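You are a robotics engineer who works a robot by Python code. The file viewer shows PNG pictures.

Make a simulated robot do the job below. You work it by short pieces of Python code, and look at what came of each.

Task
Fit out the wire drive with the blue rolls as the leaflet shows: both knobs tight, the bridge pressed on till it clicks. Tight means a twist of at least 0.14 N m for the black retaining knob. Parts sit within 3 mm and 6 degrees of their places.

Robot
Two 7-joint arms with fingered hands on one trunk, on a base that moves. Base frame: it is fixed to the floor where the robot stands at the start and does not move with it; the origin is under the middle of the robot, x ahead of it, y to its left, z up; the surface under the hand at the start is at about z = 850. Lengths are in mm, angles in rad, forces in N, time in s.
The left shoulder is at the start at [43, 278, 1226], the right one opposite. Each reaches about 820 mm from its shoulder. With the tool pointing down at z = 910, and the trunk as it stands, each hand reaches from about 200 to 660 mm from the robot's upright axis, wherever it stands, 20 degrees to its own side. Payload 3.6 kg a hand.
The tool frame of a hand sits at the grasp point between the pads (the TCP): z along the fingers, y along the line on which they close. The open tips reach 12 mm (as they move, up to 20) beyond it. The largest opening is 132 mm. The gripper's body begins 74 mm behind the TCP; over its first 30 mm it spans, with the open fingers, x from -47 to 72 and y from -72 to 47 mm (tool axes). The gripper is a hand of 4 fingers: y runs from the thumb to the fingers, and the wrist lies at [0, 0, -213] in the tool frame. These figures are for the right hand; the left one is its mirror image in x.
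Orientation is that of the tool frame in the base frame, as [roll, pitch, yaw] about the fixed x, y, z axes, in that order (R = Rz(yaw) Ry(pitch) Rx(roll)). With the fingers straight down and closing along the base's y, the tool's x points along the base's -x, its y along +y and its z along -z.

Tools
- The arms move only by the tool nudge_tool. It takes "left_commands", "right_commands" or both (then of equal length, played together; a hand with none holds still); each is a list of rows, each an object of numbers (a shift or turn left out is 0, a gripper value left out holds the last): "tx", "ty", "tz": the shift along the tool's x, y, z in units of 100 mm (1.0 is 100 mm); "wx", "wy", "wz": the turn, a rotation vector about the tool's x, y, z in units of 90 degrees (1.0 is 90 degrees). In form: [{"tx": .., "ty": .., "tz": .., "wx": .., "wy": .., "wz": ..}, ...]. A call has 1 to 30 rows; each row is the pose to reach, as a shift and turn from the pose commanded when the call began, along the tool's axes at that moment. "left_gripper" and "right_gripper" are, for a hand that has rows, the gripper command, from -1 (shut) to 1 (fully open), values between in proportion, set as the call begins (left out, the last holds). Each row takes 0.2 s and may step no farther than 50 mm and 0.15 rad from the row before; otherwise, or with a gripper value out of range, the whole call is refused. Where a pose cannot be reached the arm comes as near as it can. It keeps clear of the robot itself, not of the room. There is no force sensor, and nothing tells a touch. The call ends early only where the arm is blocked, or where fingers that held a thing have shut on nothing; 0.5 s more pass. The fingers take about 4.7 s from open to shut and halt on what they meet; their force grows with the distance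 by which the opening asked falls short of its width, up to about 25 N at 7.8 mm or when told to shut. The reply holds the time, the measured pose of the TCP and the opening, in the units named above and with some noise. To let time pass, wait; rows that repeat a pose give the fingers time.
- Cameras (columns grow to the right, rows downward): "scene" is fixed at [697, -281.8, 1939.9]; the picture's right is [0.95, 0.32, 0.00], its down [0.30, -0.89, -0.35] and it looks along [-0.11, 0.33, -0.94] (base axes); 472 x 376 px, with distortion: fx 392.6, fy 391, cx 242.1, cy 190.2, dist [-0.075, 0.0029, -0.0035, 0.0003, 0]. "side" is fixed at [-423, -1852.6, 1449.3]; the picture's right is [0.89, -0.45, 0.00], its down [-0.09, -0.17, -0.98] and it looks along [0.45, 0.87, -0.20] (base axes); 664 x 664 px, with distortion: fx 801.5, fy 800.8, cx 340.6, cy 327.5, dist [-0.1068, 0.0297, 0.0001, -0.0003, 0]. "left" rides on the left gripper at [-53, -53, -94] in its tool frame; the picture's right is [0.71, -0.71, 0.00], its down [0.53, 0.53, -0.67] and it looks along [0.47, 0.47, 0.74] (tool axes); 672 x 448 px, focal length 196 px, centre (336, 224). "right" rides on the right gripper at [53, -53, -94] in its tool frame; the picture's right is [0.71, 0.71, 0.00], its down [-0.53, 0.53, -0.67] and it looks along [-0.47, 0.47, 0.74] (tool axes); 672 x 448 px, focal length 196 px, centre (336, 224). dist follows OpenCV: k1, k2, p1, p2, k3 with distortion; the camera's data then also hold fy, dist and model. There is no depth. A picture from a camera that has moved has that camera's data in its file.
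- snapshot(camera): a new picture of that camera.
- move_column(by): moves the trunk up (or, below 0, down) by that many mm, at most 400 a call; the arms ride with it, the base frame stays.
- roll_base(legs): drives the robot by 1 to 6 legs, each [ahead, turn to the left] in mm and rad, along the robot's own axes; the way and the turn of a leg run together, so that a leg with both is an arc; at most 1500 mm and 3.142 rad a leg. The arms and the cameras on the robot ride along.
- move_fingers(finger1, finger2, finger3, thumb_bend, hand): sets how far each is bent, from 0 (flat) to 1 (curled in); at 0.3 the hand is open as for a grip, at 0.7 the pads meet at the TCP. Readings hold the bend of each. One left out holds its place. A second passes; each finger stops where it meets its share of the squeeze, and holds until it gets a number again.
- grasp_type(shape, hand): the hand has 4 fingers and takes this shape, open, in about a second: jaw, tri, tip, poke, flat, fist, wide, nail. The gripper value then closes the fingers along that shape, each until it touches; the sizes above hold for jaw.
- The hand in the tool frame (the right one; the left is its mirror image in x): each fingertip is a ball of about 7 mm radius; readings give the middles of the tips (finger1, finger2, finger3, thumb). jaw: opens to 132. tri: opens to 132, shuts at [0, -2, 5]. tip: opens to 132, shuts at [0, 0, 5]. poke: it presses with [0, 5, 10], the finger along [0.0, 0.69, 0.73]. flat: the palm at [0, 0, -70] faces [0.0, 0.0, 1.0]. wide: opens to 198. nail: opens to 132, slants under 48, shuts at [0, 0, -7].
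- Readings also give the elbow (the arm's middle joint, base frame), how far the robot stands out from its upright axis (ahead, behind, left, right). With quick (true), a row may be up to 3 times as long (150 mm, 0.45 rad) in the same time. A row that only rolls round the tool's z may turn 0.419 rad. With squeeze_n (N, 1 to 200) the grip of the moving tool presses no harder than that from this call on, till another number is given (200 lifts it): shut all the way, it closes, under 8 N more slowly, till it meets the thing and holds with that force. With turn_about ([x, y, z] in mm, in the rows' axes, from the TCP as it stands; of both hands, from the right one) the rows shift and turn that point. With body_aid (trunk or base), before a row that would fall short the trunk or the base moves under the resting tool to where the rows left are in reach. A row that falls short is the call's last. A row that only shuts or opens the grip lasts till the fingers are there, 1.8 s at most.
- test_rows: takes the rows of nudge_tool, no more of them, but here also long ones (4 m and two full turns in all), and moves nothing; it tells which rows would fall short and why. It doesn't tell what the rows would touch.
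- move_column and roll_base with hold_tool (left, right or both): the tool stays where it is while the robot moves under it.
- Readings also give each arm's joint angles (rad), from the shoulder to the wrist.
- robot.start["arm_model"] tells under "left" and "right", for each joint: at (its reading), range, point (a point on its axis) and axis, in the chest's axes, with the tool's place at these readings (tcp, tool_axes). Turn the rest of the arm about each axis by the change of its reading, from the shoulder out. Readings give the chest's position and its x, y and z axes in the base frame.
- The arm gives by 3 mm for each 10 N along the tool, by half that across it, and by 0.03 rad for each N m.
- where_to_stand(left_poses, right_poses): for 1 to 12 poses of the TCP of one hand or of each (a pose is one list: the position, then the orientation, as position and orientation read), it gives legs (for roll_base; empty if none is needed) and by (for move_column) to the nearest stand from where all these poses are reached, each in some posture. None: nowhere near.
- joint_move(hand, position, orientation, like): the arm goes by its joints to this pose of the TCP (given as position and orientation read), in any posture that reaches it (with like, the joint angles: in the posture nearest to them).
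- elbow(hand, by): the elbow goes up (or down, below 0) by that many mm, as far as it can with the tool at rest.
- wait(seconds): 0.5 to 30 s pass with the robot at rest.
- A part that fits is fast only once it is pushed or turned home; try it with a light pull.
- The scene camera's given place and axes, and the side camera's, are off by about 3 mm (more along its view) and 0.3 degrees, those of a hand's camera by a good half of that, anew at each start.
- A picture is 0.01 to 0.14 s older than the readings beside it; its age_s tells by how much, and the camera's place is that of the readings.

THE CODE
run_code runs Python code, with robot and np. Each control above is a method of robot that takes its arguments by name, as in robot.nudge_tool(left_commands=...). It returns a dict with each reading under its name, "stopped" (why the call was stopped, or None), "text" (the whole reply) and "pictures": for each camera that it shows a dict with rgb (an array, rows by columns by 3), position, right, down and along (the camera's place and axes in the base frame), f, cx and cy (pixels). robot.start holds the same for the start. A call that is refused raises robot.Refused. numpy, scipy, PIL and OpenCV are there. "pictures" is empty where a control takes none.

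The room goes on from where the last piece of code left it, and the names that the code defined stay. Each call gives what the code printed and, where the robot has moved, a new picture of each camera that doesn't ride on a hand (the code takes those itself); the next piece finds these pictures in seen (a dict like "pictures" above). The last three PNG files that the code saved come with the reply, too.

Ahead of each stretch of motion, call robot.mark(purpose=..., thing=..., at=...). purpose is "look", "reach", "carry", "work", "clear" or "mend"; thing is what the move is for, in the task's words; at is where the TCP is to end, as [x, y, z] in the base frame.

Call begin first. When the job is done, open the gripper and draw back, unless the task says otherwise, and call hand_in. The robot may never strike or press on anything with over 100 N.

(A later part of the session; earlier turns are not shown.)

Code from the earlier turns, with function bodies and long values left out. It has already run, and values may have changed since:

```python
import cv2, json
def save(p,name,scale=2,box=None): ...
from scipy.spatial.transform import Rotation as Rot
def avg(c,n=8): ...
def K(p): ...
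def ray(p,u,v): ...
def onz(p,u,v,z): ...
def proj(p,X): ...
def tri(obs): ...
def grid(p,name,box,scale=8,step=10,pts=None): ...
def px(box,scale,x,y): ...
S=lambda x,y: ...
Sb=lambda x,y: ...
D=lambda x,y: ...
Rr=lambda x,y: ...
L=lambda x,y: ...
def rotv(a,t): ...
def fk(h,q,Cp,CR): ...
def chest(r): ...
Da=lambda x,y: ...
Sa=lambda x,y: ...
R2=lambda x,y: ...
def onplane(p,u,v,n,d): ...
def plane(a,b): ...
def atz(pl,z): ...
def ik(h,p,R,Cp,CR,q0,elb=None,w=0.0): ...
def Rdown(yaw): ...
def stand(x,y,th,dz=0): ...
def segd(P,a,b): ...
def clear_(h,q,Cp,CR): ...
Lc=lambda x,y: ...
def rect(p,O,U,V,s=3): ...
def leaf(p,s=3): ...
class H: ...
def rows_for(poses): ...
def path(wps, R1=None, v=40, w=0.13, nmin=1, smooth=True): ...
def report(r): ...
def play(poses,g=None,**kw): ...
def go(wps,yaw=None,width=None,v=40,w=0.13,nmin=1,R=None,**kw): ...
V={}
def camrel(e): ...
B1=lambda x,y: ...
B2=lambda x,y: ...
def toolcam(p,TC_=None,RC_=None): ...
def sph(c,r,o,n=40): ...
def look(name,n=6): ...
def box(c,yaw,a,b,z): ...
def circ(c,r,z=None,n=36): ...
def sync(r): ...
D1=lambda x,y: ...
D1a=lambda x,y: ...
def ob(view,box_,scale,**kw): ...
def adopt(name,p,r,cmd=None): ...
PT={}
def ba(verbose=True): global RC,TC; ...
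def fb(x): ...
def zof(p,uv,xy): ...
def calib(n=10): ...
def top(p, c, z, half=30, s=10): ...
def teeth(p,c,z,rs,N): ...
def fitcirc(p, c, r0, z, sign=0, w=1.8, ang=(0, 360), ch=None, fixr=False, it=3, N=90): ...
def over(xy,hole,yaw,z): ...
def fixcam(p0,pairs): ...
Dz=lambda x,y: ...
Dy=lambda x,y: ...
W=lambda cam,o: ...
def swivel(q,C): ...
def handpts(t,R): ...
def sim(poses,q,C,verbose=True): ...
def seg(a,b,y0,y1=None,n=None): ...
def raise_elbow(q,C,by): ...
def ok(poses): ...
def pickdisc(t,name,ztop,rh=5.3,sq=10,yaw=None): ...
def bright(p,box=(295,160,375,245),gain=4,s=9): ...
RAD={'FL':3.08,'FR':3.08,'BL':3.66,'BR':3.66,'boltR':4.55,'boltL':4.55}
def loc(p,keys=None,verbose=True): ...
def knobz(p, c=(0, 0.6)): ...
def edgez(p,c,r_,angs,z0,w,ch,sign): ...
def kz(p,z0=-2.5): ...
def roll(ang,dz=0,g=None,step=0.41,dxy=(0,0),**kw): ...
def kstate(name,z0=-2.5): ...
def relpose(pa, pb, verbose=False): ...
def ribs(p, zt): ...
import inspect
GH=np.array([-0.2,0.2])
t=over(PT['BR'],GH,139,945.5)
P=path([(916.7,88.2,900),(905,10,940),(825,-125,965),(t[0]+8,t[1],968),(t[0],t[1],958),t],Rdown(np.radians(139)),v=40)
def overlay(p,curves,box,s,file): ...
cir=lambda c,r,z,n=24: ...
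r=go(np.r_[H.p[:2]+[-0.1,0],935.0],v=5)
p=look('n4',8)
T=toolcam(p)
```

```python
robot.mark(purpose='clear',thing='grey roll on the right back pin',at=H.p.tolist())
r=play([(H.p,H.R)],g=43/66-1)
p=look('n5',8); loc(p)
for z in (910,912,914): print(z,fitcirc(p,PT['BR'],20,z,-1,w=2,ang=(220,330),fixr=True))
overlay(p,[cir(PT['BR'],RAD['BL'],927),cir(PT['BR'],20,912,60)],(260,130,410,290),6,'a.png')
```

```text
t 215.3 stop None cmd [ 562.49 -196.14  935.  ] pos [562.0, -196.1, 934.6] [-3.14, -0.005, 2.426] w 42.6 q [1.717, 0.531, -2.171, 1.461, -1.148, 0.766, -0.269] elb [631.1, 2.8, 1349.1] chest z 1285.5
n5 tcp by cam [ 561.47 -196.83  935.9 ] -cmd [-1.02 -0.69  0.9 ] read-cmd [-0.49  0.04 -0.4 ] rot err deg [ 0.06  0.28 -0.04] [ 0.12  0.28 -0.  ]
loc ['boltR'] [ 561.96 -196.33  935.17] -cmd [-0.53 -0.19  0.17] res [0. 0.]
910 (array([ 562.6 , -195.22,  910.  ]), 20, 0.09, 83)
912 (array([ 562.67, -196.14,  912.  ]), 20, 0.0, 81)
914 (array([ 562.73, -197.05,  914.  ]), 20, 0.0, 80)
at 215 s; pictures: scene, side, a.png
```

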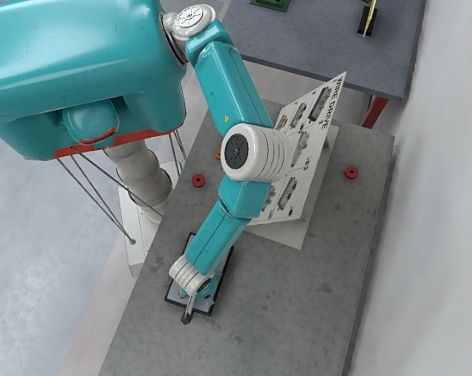

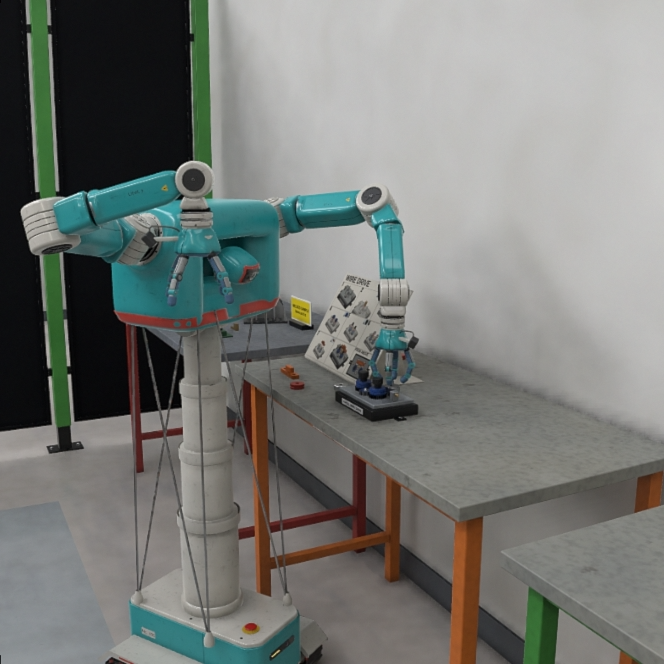

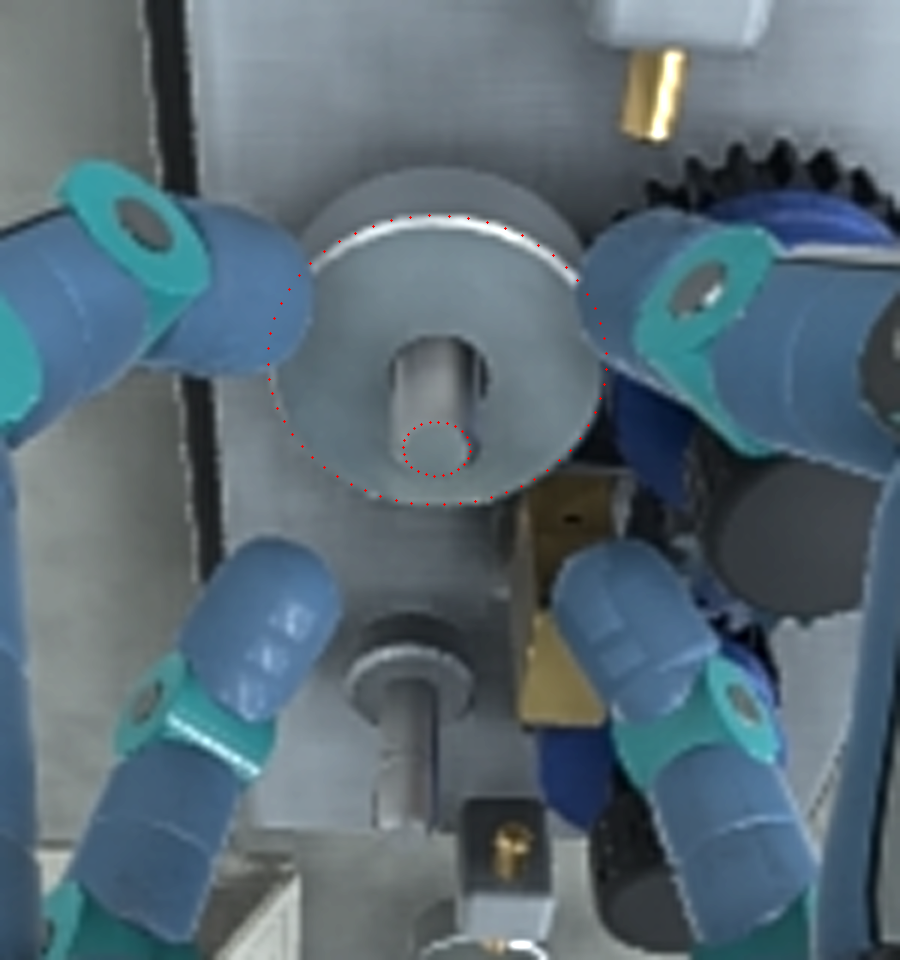

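```python
P=path([(562.5,-196.1,972),(540,-45,965),(535.5,32,925),(535.5,32,893)],Rdown(np.radians(133)),v=32)
print(len(P),ok(P)); sim(P,H.r['left_joint angles'],chest(H.r),False); print([a.round().tolist() for a,_ in P])
robot.mark(purpose='reach',thing='grey roll (near)',at=[535.5,32,864.5])
r=play(P,g=48/66-1)
p=look('o1'); loc(p); f=fitcirc(p,(535.5,32),5.4,863.5,1,w=3); print(f, fitcirc(p,f[0],20,863.5,-1,w=2), fitcirc(toolcam(p),[0,0],5.4,893-863.5,1,w=3))
save(p['rgb'],'a.png',2)
```

```text
11 True
  min arm 122 hand 25 err 0.0 end [ 1.63  0.82 -2.39  2.26 -2.25  0.67  0.62] [ 695.   76. 1343.] 51 arm 122
[[562.0, -195.0, 955.0], [560.0, -177.0, 968.0], [556.0, -151.0, 969.0], [551.0, -122.0, 969.0], [547.0, -93.0, 967.0], [543.0, -63.0, 964.0], [540.0, -34.0, 957.0], [538.0, -7.0, 945.0], [536.0, 16.0, 932.0], [536.0, 31.0, 913.0], [536.0, 32.0, 893.0]]
t 218.0 stop None cmd [535.5  32.  893. ] pos [535.7, 31.6, 894.2] [3.141, 0.002, 2.323] w 48.5 q [1.494, 0.932, -2.21, 2.272, -2.196, 0.822, 0.469] elb [719.9, 110.9, 1312.2] chest z 1285.1
o1 tcp by cam [534.29  30.29 893.13] -cmd [-1.21 -1.71  0.13] read-cmd [ 0.2 -0.4  1.2] rot err deg [-0.14 -0.09  0.14] [-0.06 -0.1   0.1 ]
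loc ['boltL'] [534.62  30.62 893.42] -cmd [-0.88 -1.38  0.42] res [ 0. -0.]
(array([536.09,  30.55, 863.5 ]), np.float64(5.28), 0.14, 90) (array([536.25,  30.52, 863.5 ]), np.float64(19.71), 0.09, 88) (array([-1.15,  0.83, 29.5 ]), np.float64(5.28), 0.15, 90)
at 218 s; pictures: scene, side, a.png
```

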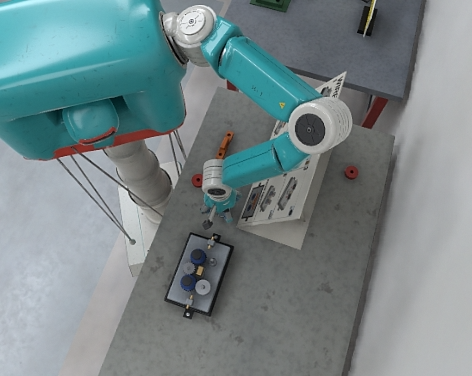

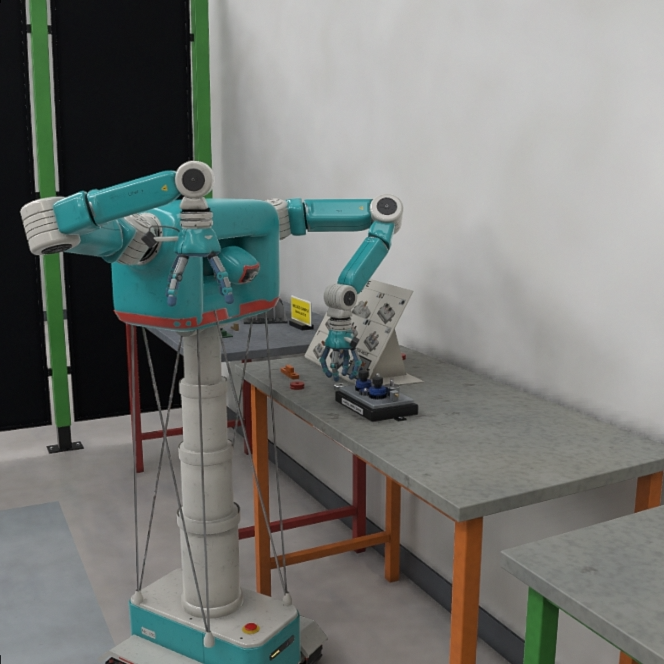

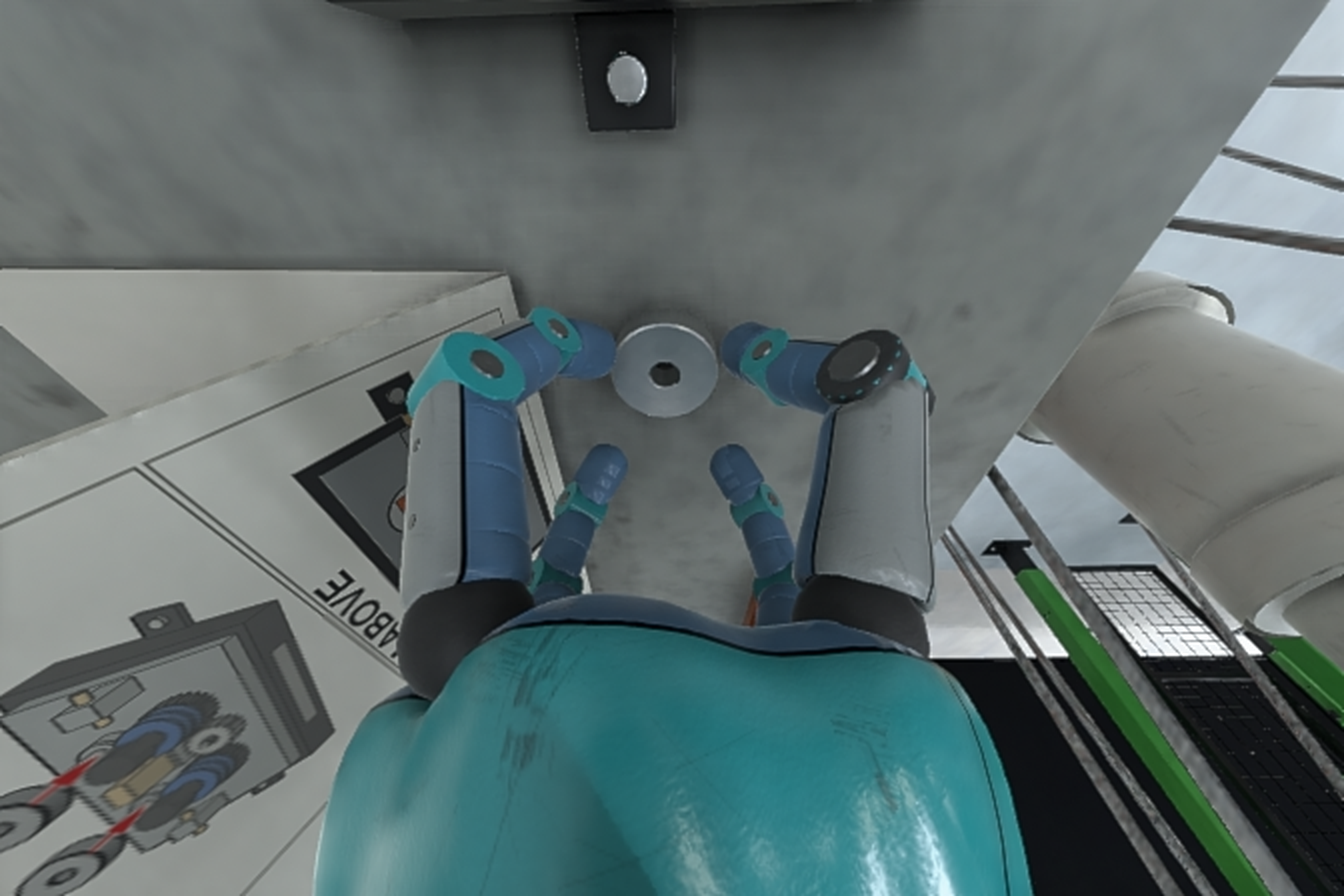

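```python
c=pickdisc(np.array([536.7,31.5,864.4]),'o2',863.4,rh=5.3,sq=10)
p=V.get('o2b',V['o2a']); T=toolcam(p)
for z in (0,1,2): print(z,fitcirc(T,[0,0.5],19.5,z,-1,w=2),fitcirc(T,[0,0.5],5.3,z,1,w=2))
```

```text
t 219.1 stop None cmd [536.7  31.5 864.4] pos [537.9, 31.3, 864.3] [3.141, 0.002, 2.323] w 48.5 q [1.422, 0.885, -2.218, 2.194, -2.253, 0.796, 0.487] elb [715.8, 102.9, 1294.7] chest z 1286.9
o2a tcp by cam [537.21  31.56 864.32] -cmd [ 0.51  0.06 -0.08] read-cmd [ 1.2 -0.2 -0.1] rot err deg [-0.21 -0.03  0.19] [-0.06 -0.1   0.1 ]
open (array([ 0.21, -0.18,  1.  ]), np.float64(5.31), 0.12, 90) arm clear 91.56415781091172
t 220.3 stop None cmd [536.7  31.5 864.4] pos [537.9, 31.1, 864.1] [-3.14, 0.001, 2.324] w 36.4 q [1.422, 0.885, -2.218, 2.192, -2.253, 0.796, 0.487] elb [718.3, 104.9, 1293.1] chest z 1286.9
[[-23.8, -0.1, 5.3], [1.0, 24.2, 4.9], [24.2, 0.2, 4.9], [-0.4, -24.2, 5.2]]
o2b tcp by cam [537.2   31.35 864.01] -cmd [ 0.5  -0.15 -0.39] read-cmd [ 1.2 -0.4 -0.3] rot err deg [-0.22 -0.03  0.21] [-0.1   0.03  0.16]
shut (array([0.23, 0.5 , 1.  ]), np.float64(5.31), 0.12, 90)
0 (array([-0.32, -0.03,  0.  ]), np.float64(19.7), 0.11, 90) (array([-0.33, -0.06,  0.  ]), np.float64(5.25), 0.1, 90)
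1 (array([0.24, 0.53, 1.  ]), np.float64(19.91), 0.1, 90) (array([0.23, 0.51, 1.  ]), np.float64(5.31), 0.09, 90)
2 (array([0.78, 1.1 , 2.  ]), np.float64(20.11), 0.11, 90) (array([0.79, 1.08, 2.  ]), np.float64(5.36), 0.09, 90)
at 220 s; pictures: scene, side, a.png
```

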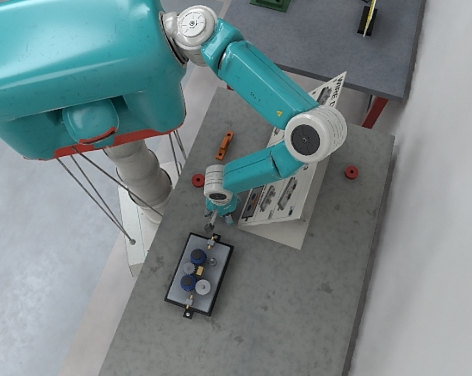

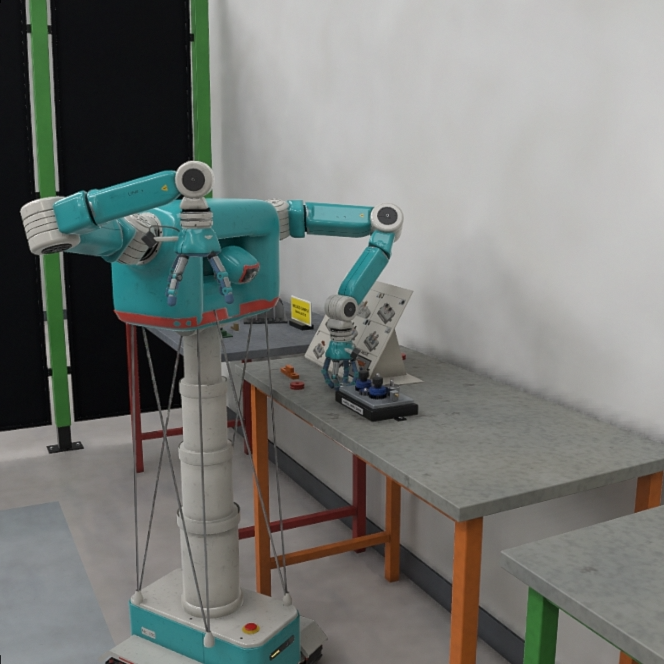

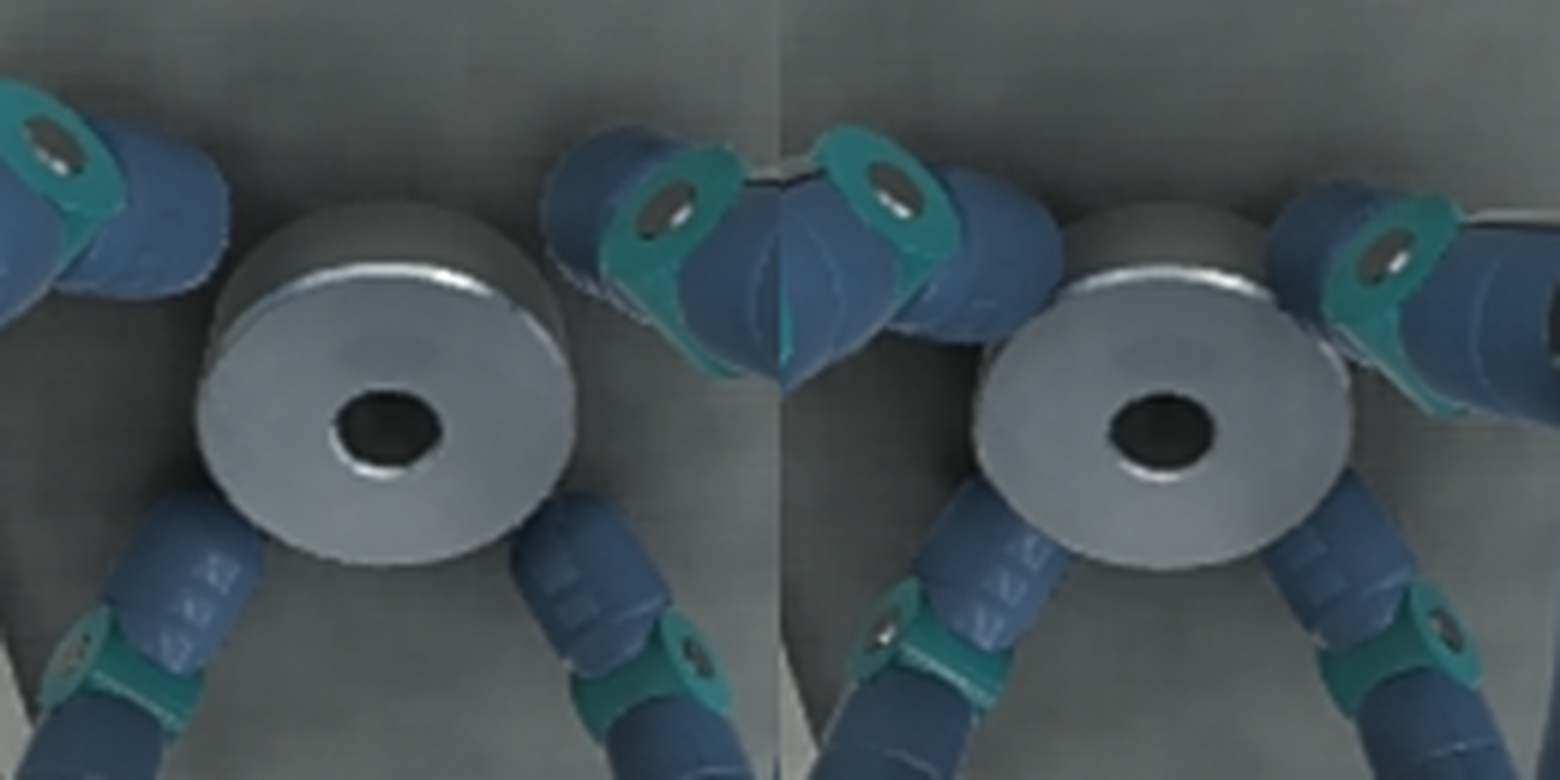

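```python
GH=np.array([0.25,0.55])
t=over(PT['BL'],GH,131,945.5)+[0.3,0.1,0]
P=path([(536.7,31.5,905),(545,-15,950),(t[0]-2,t[1]+14,965),(t[0],t[1],958),t],Rdown(np.radians(131)),v=28)
print(len(P),ok(P)); sim(P,H.r['left_joint angles'],chest(H.r),False); print([a.round().tolist() for a,_ in P])
robot.mark(purpose='carry',thing='grey roll (near) to the left back pin',at=[t[0],t[1],935])
r=play(P)
p=look('o3',8); loc(p); T=toolcam(p); print(fitcirc(T,[0,0.5],19.5,1,-1,w=2),fitcirc(T,[0,0.5],5.3,1,1,w=2))
print('pin in tool',p['Rtb'].T@(PT['BL']-p['ptb']))
save(p['rgb'],'a.png',2)
overlay(p,[cir(PT['BR'],RAD['BL'],927),cir(PT['BL'],11,898,40),cir(PT['BL'],4.7,898),cir(PT['BR'],20,912,60)],(280,50,400,210),7,'b.png')
```

```text
10 True
  min arm 100 hand 18 err 0.0 end [ 1.65  0.77 -2.05  1.8  -1.51  0.83 -0.14] [ 681.   56. 1351.] 38 arm 139
[[537.0, 31.0, 882.0], [537.0, 27.0, 902.0], [540.0, 14.0, 921.0], [543.0, -4.0, 937.0], [547.0, -27.0, 949.0], [551.0, -51.0, 955.0], [555.0, -76.0, 959.0], [559.0, -98.0, 962.0], [562.0, -119.0, 961.0], [563.0, -124.0, 946.0]]
t 222.7 stop None cmd [ 563.12 -124.44  945.5 ] pos [562.9, -124.5, 945.6] [3.141, -0.003, 2.291] w 36.5 q [1.672, 0.761, -2.073, 1.803, -1.487, 0.815, -0.141] elb [679.5, 51.1, 1356.1] chest z 1285.8
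o3 tcp by cam [ 561.71 -124.57  945.7 ] -cmd [-1.42 -0.13  0.2 ] read-cmd [-0.22 -0.06  0.1 ] rot err deg [0.09 0.18 0.17] [0.15 0.09 0.26]
loc ['BR'] [ 562.82 -124.42  945.62] -cmd [-0.3   0.02  0.12] res [-0.  0.]
(array([0.18, 0.46, 1.  ]), np.float64(19.91), 0.12, 85) (array([0.18, 0.32, 1.  ]), np.float64(5.36), 0.15, 90)
pin in tool [ 0.09  0.48 18.56]
at 223 s; pictures: scene, side, a.png, b.png
```

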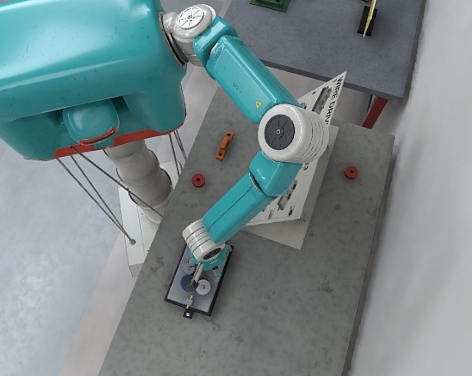

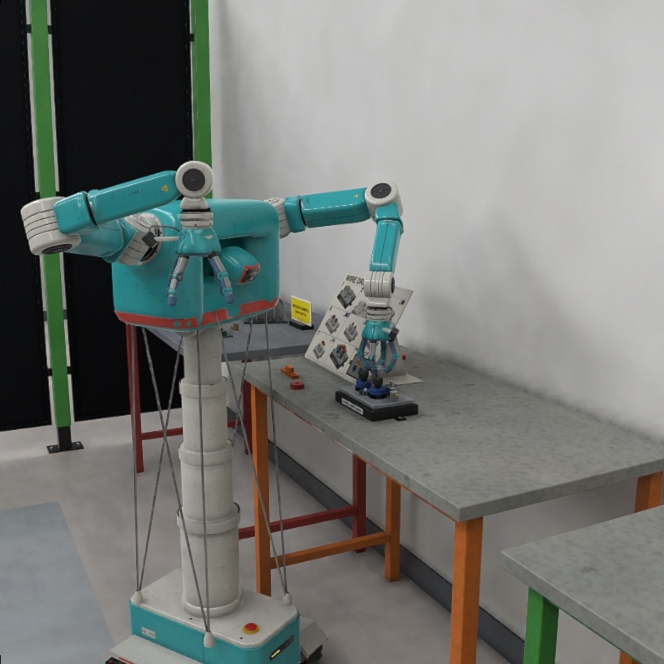

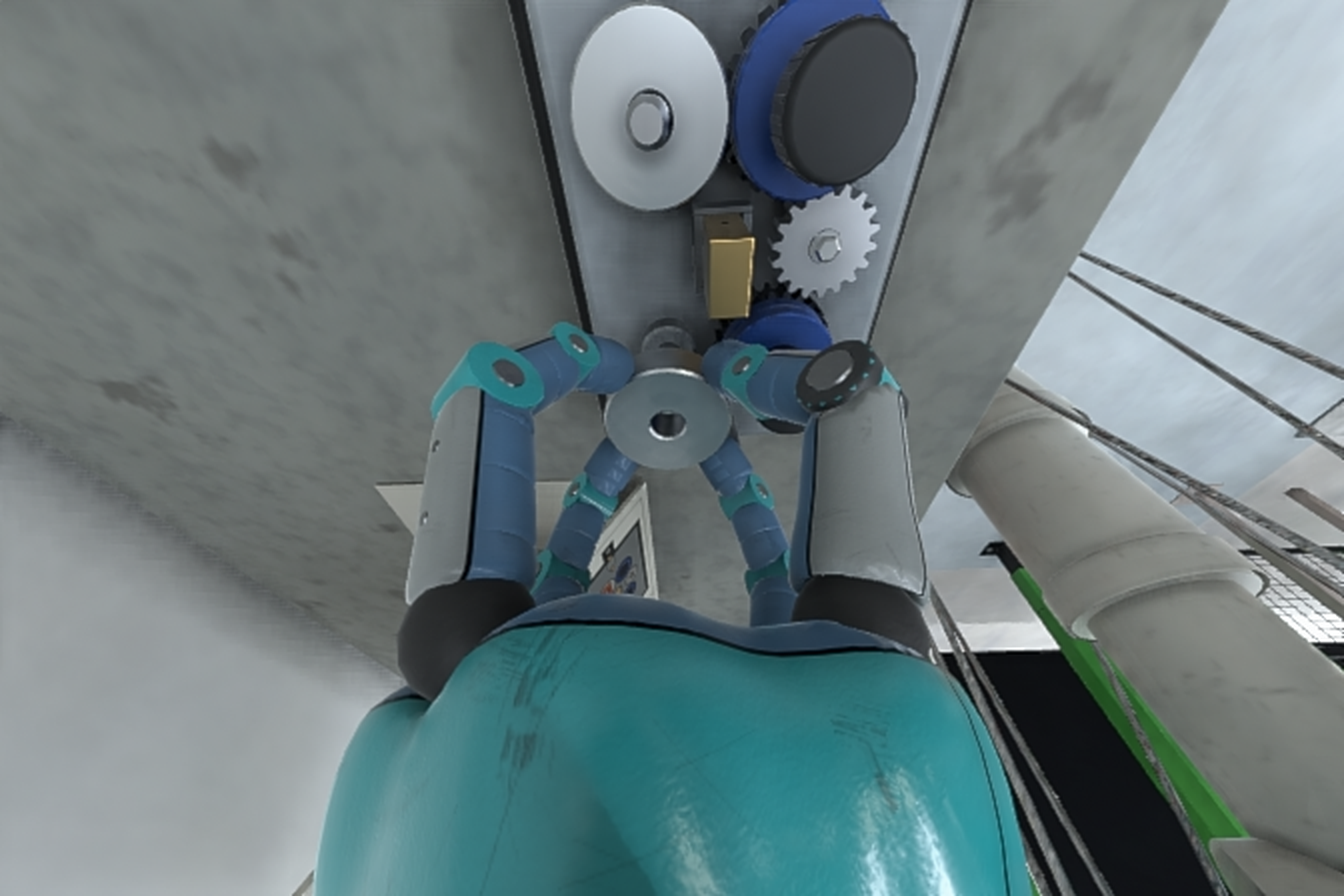

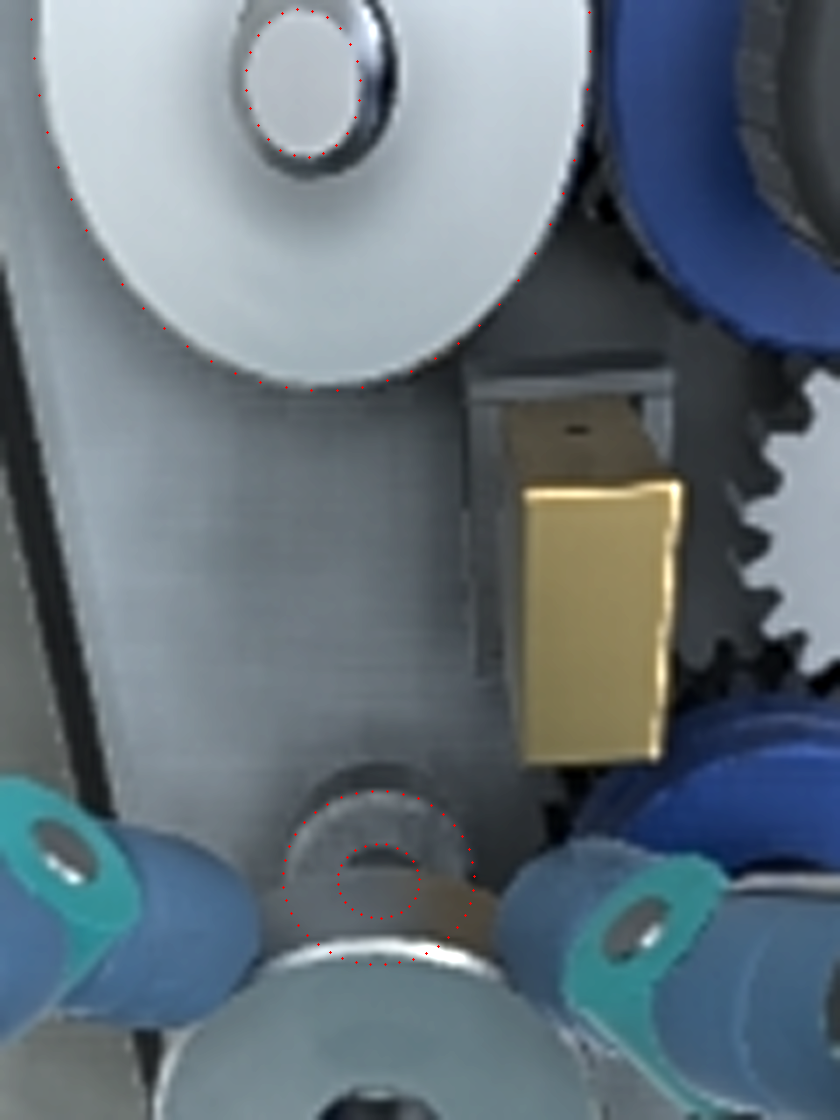

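```python
r=go(np.r_[H.p[:2],935.0],v=5)
p=look('o4',8); loc(p); T=toolcam(p); a=fitcirc(T,[0,0.5],19.5,1,-1,w=2); print(a,r['left_fingertips'])
pin=p['Rtb'].T@(PT['BL']-p['ptb']); print('pin in tool',pin)
if r['stopped'] is None and np.linalg.norm(a[0][:2]-[0.18,0.46])<0.5 and pin[2]<9:
    robot.mark(purpose='clear',thing='grey roll on the left back pin',at=H.p.tolist())
    r=play([(H.p,H.R)],g=43/66-1)
    p=look('o5',8); loc(p)
save(V['o4']['rgb'][140:290,260:410],'a.png',4)
overlay(p,[cir(PT['BL'],RAD['BL'],927),cir(PT['BL'],20,912,60)],(260,0,480,290),4,'b.png')
```

```text
t 223.6 stop None cmd [ 563.12 -124.44  935.  ] pos [563.9, -124.0, 935.9] [-3.141, -0.002, 2.288] w 36.5 q [1.653, 0.747, -2.079, 1.787, -1.504, 0.803, -0.136] elb [681.8, 50.7, 1350.7] chest z 1285.8
o4 tcp by cam [ 563.21 -125.31  934.92] -cmd [ 0.09 -0.86 -0.08] read-cmd [0.78 0.44 0.9 ] rot err deg [-0.06  0.13  0.16] [0.06 0.1  0.09]
loc ['BR'] [ 563.   -124.45  935.26] -cmd [-0.12 -0.01  0.26] res [0. 0.]
(array([0.04, 0.49, 1.  ]), np.float64(19.89), 0.11, 84) [[-23.8, -0.1, 5.3], [1.0, 24.2, 4.9], [24.2, 0.2, 4.9], [-0.4, -24.2, 5.2]]
pin in tool [0.29 0.37 8.21]
t 224.7 stop None cmd [ 563.12 -124.44  935.  ] pos [563.9, -123.7, 935.6] [-3.141, -0.003, 2.291] w 42.8 q [1.651, 0.747, -2.079, 1.787, -1.506, 0.803, -0.134] elb [681.8, 50.7, 1350.7] chest z 1285.8
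o5 tcp by cam [ 563.19 -125.    934.52] -cmd [ 0.06 -0.56 -0.48] read-cmd [0.78 0.74 0.6 ] rot err deg [-0.05  0.12  0.19] [0.11 0.14 0.26]
loc ['BR'] [ 562.92 -124.12  935.03] -cmd [-0.21  0.32  0.03] res [0. 0.]
at 225 s; pictures: scene, side, a.png, b.png
```

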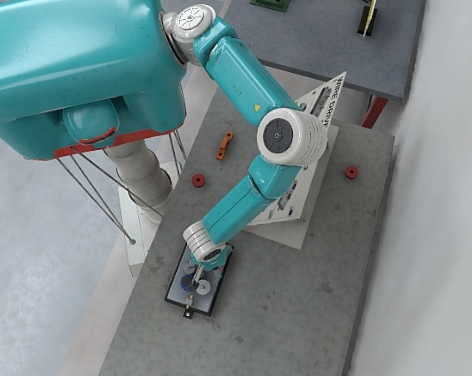

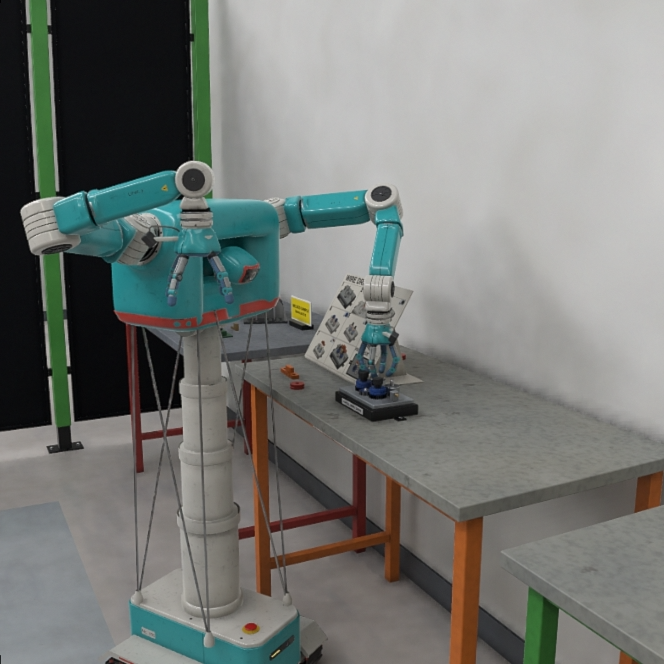

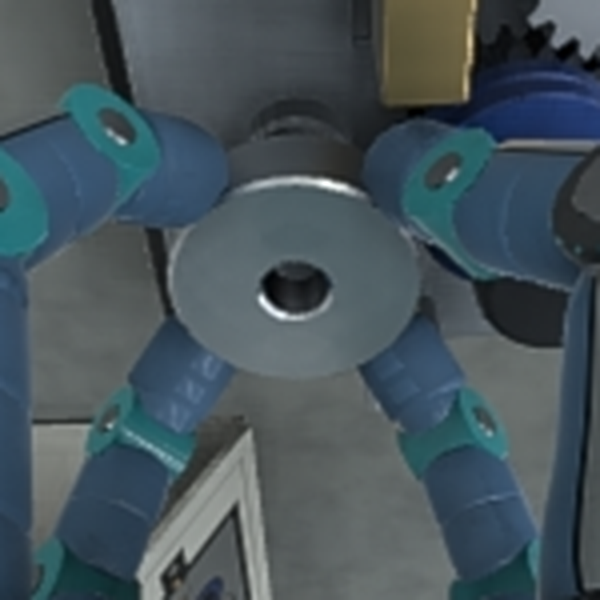

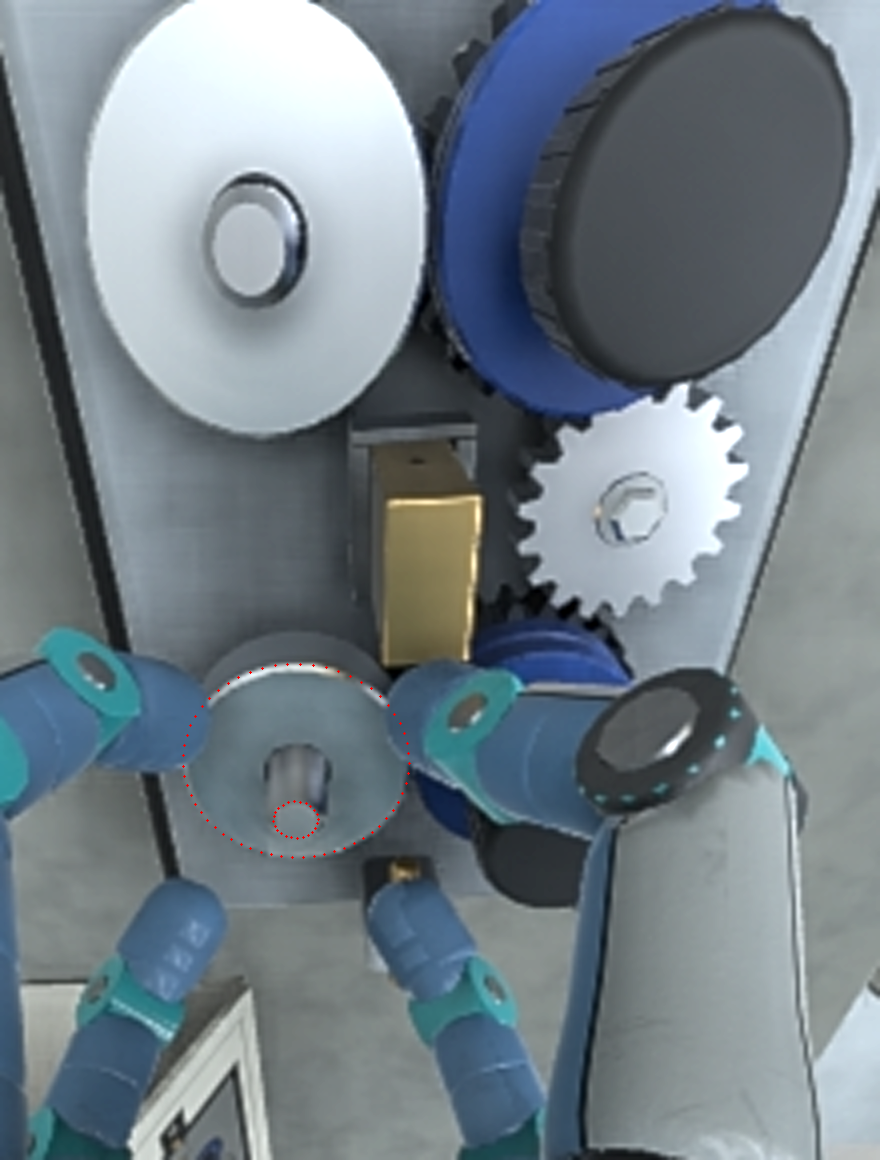

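```python
BC=(PT['bh0']+PT['bh1'])/2
ims=[];names=[]
for n,p in V.items():
    X=BC; d=np.linalg.norm(X-p['position'])
    if (X-p['position'])@p['along']<20 or d>330: continue
    uv=proj(p,X)[0]
    if 0<uv[0]<672 and -30<uv[1]<440 and (uv[1]<290 or abs(uv[0]-336)>150):
        print(n,round(d),uv.round(),p['position'].round(),'ptb' in p); names.append(n)
        im=rect(p,[BC[0]+40,BC[1]+65,861.5],[0,-130,0],[-80,0,0],3.5).copy(); cv2.putText(im,n,(5,25),0,0.9,(255,255,0),2); ims.append(im)
while len(ims)%3: ims.append(ims[0]*0)
save(np.vstack([np.hstack(ims[i:i+3]) for i in range(0,len(ims),3)]),'a.png',1)
```

```text
b1 295 [379. 134.] [ 499.  134. 1137.] False
b2 212 [419. 216.] [ 510.   90. 1012.] False
b3 239 [367. 267.] [494.  40. 999.] True
b4 224 [371. 286.] [493.  41. 973.] False
s1 295 [378. 135.] [ 498.  132. 1138.] True
s2 214 [416. 216.] [ 509.   87. 1013.] True
g1 167 [138. 115.] [406. 327. 983.] True
g2 147 [ 86. 119.] [409. 327. 957.] False
g3 147 [ 85. 119.] [409. 327. 956.] False
g4 165 [148. 110.] [410. 323. 986.] False
at 225 s; pictures: a.png
```

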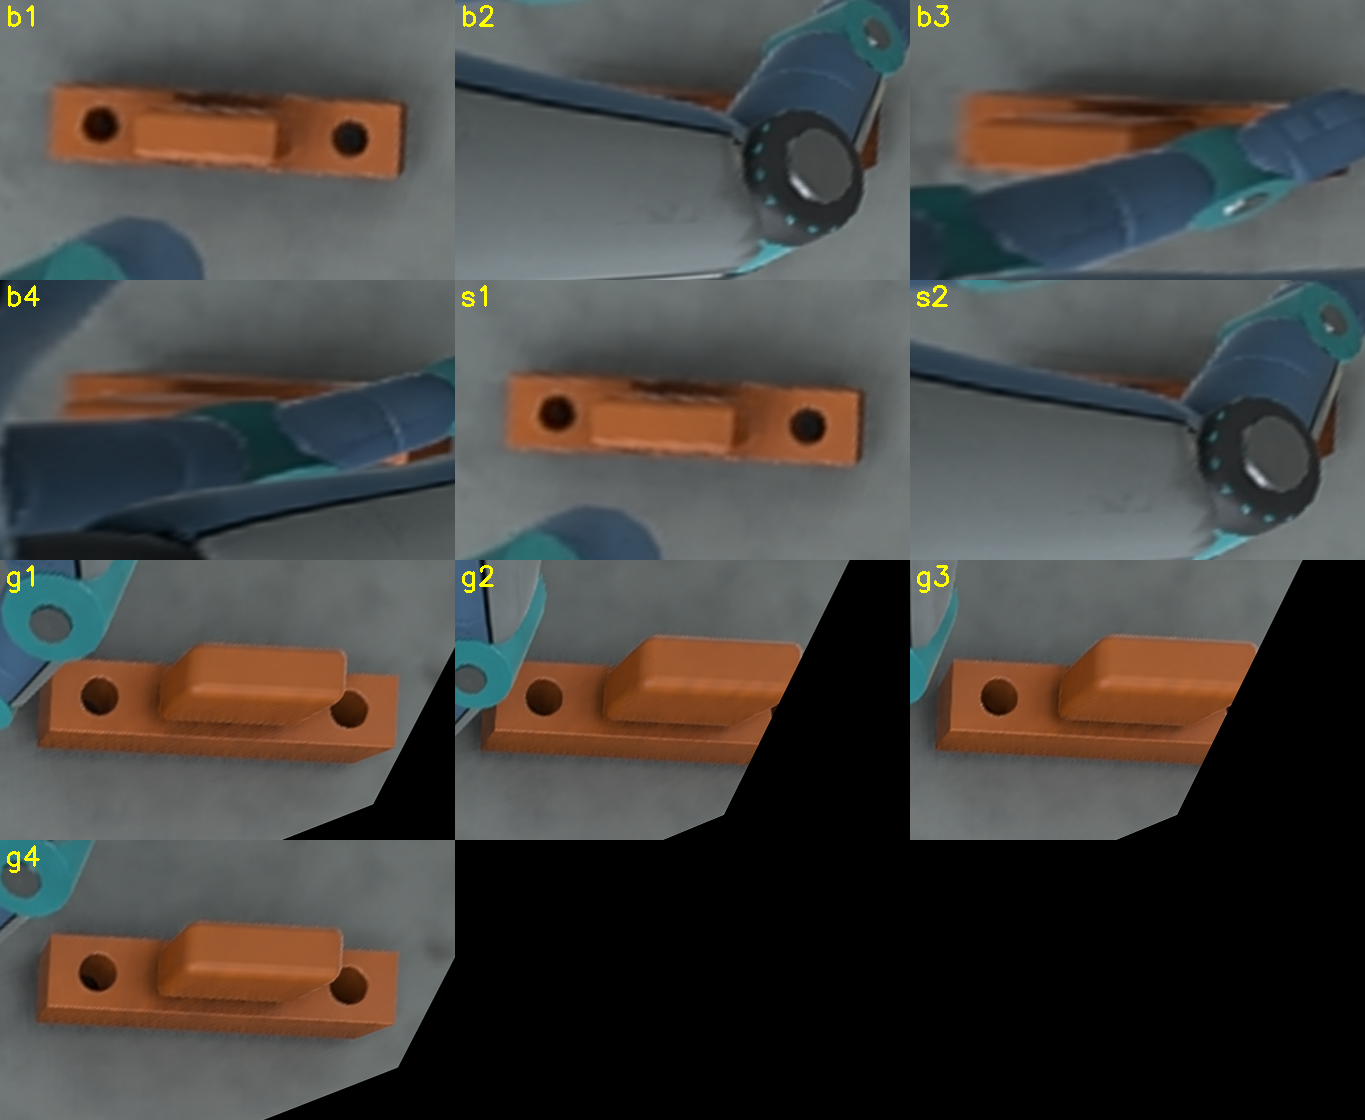

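```python
print(V['b5']['tips'],V['b4']['tips'])
def pose(p,yaw): return [float(a) for a in p]+Rot.from_matrix(Rdown(np.radians(yaw))).as_euler('xyz').tolist()
for yaw in (87,177,267):
    a=robot.where_to_stand(left_poses=[pose((471.5,234.5,875),yaw),pose((471.5,234.5,905),yaw),pose((480,100,930),yaw),pose((563,-160,970),yaw+3),pose((563,-160,925),yaw+3)])
    print(yaw,a['text'][:300])
    print(robot.test_rows(left_commands=rows_for([(np.array([563,-124,970.]),H.R),(np.array([480,60,950.]),Rdown(np.radians(yaw))),(np.array([471.5,234.5,905.]),Rdown(np.radians(yaw)))]))['text'][:600])
q=H.r['left_joint angles']; C=chest(H.r)
for dz in (70,105):
  for yaw in (87,177):
    C2=(C[0]+[0,0,dz],C[1]); p0=H.p+[0,0,dz]
    print(dz,yaw)
    q1=sim(seg(p0,(485,60,960),131,(131+yaw)/2)+seg((485,60,960),(471.5,234.5,903),(131+yaw)/2,yaw)+seg((471.5,234.5,903),(471.5,234.5,875),yaw),q,C2,yaw==87)
    q2=sim(seg((471.5,234.5,875),(471.5,234.5,903),yaw)+seg((471.5,234.5,903),(490,0,960),yaw)+seg((490,0,960),(563,-160,975),yaw)+seg((563,-160,975),(563,-160,930),yaw),q1,C2,False)
print([j['range'] for j in robot.start['arm_model']['left']['joints']] if 'joints' in robot.start['arm_model']['left'] else robot.start['arm_model']['left'])
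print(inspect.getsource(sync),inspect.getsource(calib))
```

```text
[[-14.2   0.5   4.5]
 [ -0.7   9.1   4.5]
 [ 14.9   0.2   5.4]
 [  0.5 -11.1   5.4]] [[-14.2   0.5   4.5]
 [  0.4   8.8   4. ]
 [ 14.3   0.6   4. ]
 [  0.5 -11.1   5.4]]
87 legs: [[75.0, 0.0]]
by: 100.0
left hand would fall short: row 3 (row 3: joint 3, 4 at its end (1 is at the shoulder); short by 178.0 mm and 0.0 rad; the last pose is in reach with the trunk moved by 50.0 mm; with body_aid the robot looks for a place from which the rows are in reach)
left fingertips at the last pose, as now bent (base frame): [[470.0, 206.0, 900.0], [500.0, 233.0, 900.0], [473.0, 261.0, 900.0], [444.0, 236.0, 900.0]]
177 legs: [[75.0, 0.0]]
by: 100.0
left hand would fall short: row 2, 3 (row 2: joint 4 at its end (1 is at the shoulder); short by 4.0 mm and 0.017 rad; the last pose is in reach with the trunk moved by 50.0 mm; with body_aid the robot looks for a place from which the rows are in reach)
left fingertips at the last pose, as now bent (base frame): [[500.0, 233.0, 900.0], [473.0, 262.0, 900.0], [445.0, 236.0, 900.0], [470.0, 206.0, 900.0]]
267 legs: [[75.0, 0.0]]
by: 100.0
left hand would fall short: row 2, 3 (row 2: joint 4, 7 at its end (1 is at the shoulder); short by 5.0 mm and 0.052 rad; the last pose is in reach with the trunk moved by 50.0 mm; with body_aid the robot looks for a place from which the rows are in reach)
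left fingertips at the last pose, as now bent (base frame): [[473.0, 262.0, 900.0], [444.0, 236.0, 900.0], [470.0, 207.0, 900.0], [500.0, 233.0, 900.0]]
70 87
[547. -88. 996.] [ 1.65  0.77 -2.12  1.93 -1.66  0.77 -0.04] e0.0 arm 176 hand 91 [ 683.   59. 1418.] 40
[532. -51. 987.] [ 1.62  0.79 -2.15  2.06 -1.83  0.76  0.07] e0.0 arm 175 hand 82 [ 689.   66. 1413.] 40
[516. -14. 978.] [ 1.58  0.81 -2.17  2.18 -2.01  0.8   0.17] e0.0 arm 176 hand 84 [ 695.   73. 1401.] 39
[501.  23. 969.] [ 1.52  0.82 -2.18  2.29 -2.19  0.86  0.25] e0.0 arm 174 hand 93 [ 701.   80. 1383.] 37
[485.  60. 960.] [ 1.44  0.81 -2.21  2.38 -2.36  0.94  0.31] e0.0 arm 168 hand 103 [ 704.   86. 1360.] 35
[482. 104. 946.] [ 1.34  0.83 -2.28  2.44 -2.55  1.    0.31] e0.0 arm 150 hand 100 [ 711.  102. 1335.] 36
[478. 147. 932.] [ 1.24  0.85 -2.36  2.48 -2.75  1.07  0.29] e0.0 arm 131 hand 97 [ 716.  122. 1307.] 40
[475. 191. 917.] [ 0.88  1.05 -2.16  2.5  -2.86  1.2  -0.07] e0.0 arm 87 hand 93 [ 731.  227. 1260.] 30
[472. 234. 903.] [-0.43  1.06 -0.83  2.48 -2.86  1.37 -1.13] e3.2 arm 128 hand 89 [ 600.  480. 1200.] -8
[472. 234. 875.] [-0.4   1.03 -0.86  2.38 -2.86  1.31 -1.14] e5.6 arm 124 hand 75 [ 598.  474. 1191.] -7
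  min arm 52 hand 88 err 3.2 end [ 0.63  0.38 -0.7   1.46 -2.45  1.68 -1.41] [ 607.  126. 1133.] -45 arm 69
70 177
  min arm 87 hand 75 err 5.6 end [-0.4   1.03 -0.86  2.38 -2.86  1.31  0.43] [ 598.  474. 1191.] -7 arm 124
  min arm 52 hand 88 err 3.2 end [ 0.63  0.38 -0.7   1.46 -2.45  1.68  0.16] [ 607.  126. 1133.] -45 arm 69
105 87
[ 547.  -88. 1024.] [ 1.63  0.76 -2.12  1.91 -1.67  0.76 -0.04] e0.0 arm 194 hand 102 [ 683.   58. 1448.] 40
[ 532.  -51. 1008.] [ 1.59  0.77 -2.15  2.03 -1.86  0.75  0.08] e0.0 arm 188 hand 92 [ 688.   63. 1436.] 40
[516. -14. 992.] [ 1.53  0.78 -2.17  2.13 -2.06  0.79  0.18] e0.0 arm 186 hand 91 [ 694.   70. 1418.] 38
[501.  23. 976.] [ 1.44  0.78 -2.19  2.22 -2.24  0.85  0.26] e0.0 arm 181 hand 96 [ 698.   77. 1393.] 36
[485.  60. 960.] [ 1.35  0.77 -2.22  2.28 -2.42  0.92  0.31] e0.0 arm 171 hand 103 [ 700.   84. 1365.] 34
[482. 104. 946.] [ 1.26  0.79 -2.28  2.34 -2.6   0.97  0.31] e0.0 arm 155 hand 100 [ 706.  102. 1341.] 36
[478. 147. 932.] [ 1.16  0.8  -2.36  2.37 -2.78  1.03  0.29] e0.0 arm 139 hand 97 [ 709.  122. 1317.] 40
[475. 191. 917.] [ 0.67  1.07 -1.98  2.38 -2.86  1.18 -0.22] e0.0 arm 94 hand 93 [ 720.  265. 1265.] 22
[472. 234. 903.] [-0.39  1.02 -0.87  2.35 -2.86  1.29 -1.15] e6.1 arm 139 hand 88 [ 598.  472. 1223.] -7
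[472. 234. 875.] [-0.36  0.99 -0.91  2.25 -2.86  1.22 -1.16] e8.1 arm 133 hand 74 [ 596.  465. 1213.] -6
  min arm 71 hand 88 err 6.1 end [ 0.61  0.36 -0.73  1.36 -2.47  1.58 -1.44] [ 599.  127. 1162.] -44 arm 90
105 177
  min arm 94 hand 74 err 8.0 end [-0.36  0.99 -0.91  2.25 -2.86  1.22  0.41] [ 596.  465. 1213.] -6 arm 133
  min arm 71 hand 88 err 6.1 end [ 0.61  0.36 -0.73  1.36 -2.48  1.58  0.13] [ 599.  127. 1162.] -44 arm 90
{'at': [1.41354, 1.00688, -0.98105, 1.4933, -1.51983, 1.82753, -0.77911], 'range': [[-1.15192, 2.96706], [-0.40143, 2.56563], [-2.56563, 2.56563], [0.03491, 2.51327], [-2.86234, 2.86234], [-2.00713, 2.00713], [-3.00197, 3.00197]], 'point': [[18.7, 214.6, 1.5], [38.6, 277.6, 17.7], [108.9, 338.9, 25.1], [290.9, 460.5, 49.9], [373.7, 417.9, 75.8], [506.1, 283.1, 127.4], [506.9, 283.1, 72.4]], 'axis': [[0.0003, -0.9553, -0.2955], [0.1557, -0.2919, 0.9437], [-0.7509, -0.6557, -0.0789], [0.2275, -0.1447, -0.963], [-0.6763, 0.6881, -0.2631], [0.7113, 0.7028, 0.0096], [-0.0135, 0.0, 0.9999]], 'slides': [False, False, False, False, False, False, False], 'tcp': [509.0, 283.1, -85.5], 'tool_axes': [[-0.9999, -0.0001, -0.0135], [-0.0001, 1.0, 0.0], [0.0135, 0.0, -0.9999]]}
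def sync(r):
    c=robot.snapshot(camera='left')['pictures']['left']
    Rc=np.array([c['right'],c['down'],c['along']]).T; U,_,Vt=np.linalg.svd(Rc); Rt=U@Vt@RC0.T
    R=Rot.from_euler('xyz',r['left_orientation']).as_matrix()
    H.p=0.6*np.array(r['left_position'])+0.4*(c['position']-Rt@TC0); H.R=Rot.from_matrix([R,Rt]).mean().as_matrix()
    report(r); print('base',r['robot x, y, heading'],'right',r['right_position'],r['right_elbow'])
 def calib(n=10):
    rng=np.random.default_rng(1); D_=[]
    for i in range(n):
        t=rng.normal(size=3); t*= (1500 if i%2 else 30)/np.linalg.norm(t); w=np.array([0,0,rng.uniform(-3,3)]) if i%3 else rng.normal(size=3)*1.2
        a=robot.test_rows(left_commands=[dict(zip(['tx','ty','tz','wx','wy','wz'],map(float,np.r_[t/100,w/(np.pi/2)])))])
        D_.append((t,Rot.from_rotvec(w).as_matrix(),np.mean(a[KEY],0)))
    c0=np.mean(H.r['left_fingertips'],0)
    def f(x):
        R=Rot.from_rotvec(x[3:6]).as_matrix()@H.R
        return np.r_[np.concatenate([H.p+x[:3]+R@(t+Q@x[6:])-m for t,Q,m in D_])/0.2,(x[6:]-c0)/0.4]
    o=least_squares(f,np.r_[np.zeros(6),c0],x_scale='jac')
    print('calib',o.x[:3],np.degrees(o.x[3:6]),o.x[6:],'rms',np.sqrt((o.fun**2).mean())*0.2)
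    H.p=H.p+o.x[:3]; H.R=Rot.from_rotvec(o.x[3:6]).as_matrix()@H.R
at 225 s; pictures: scene, side
```

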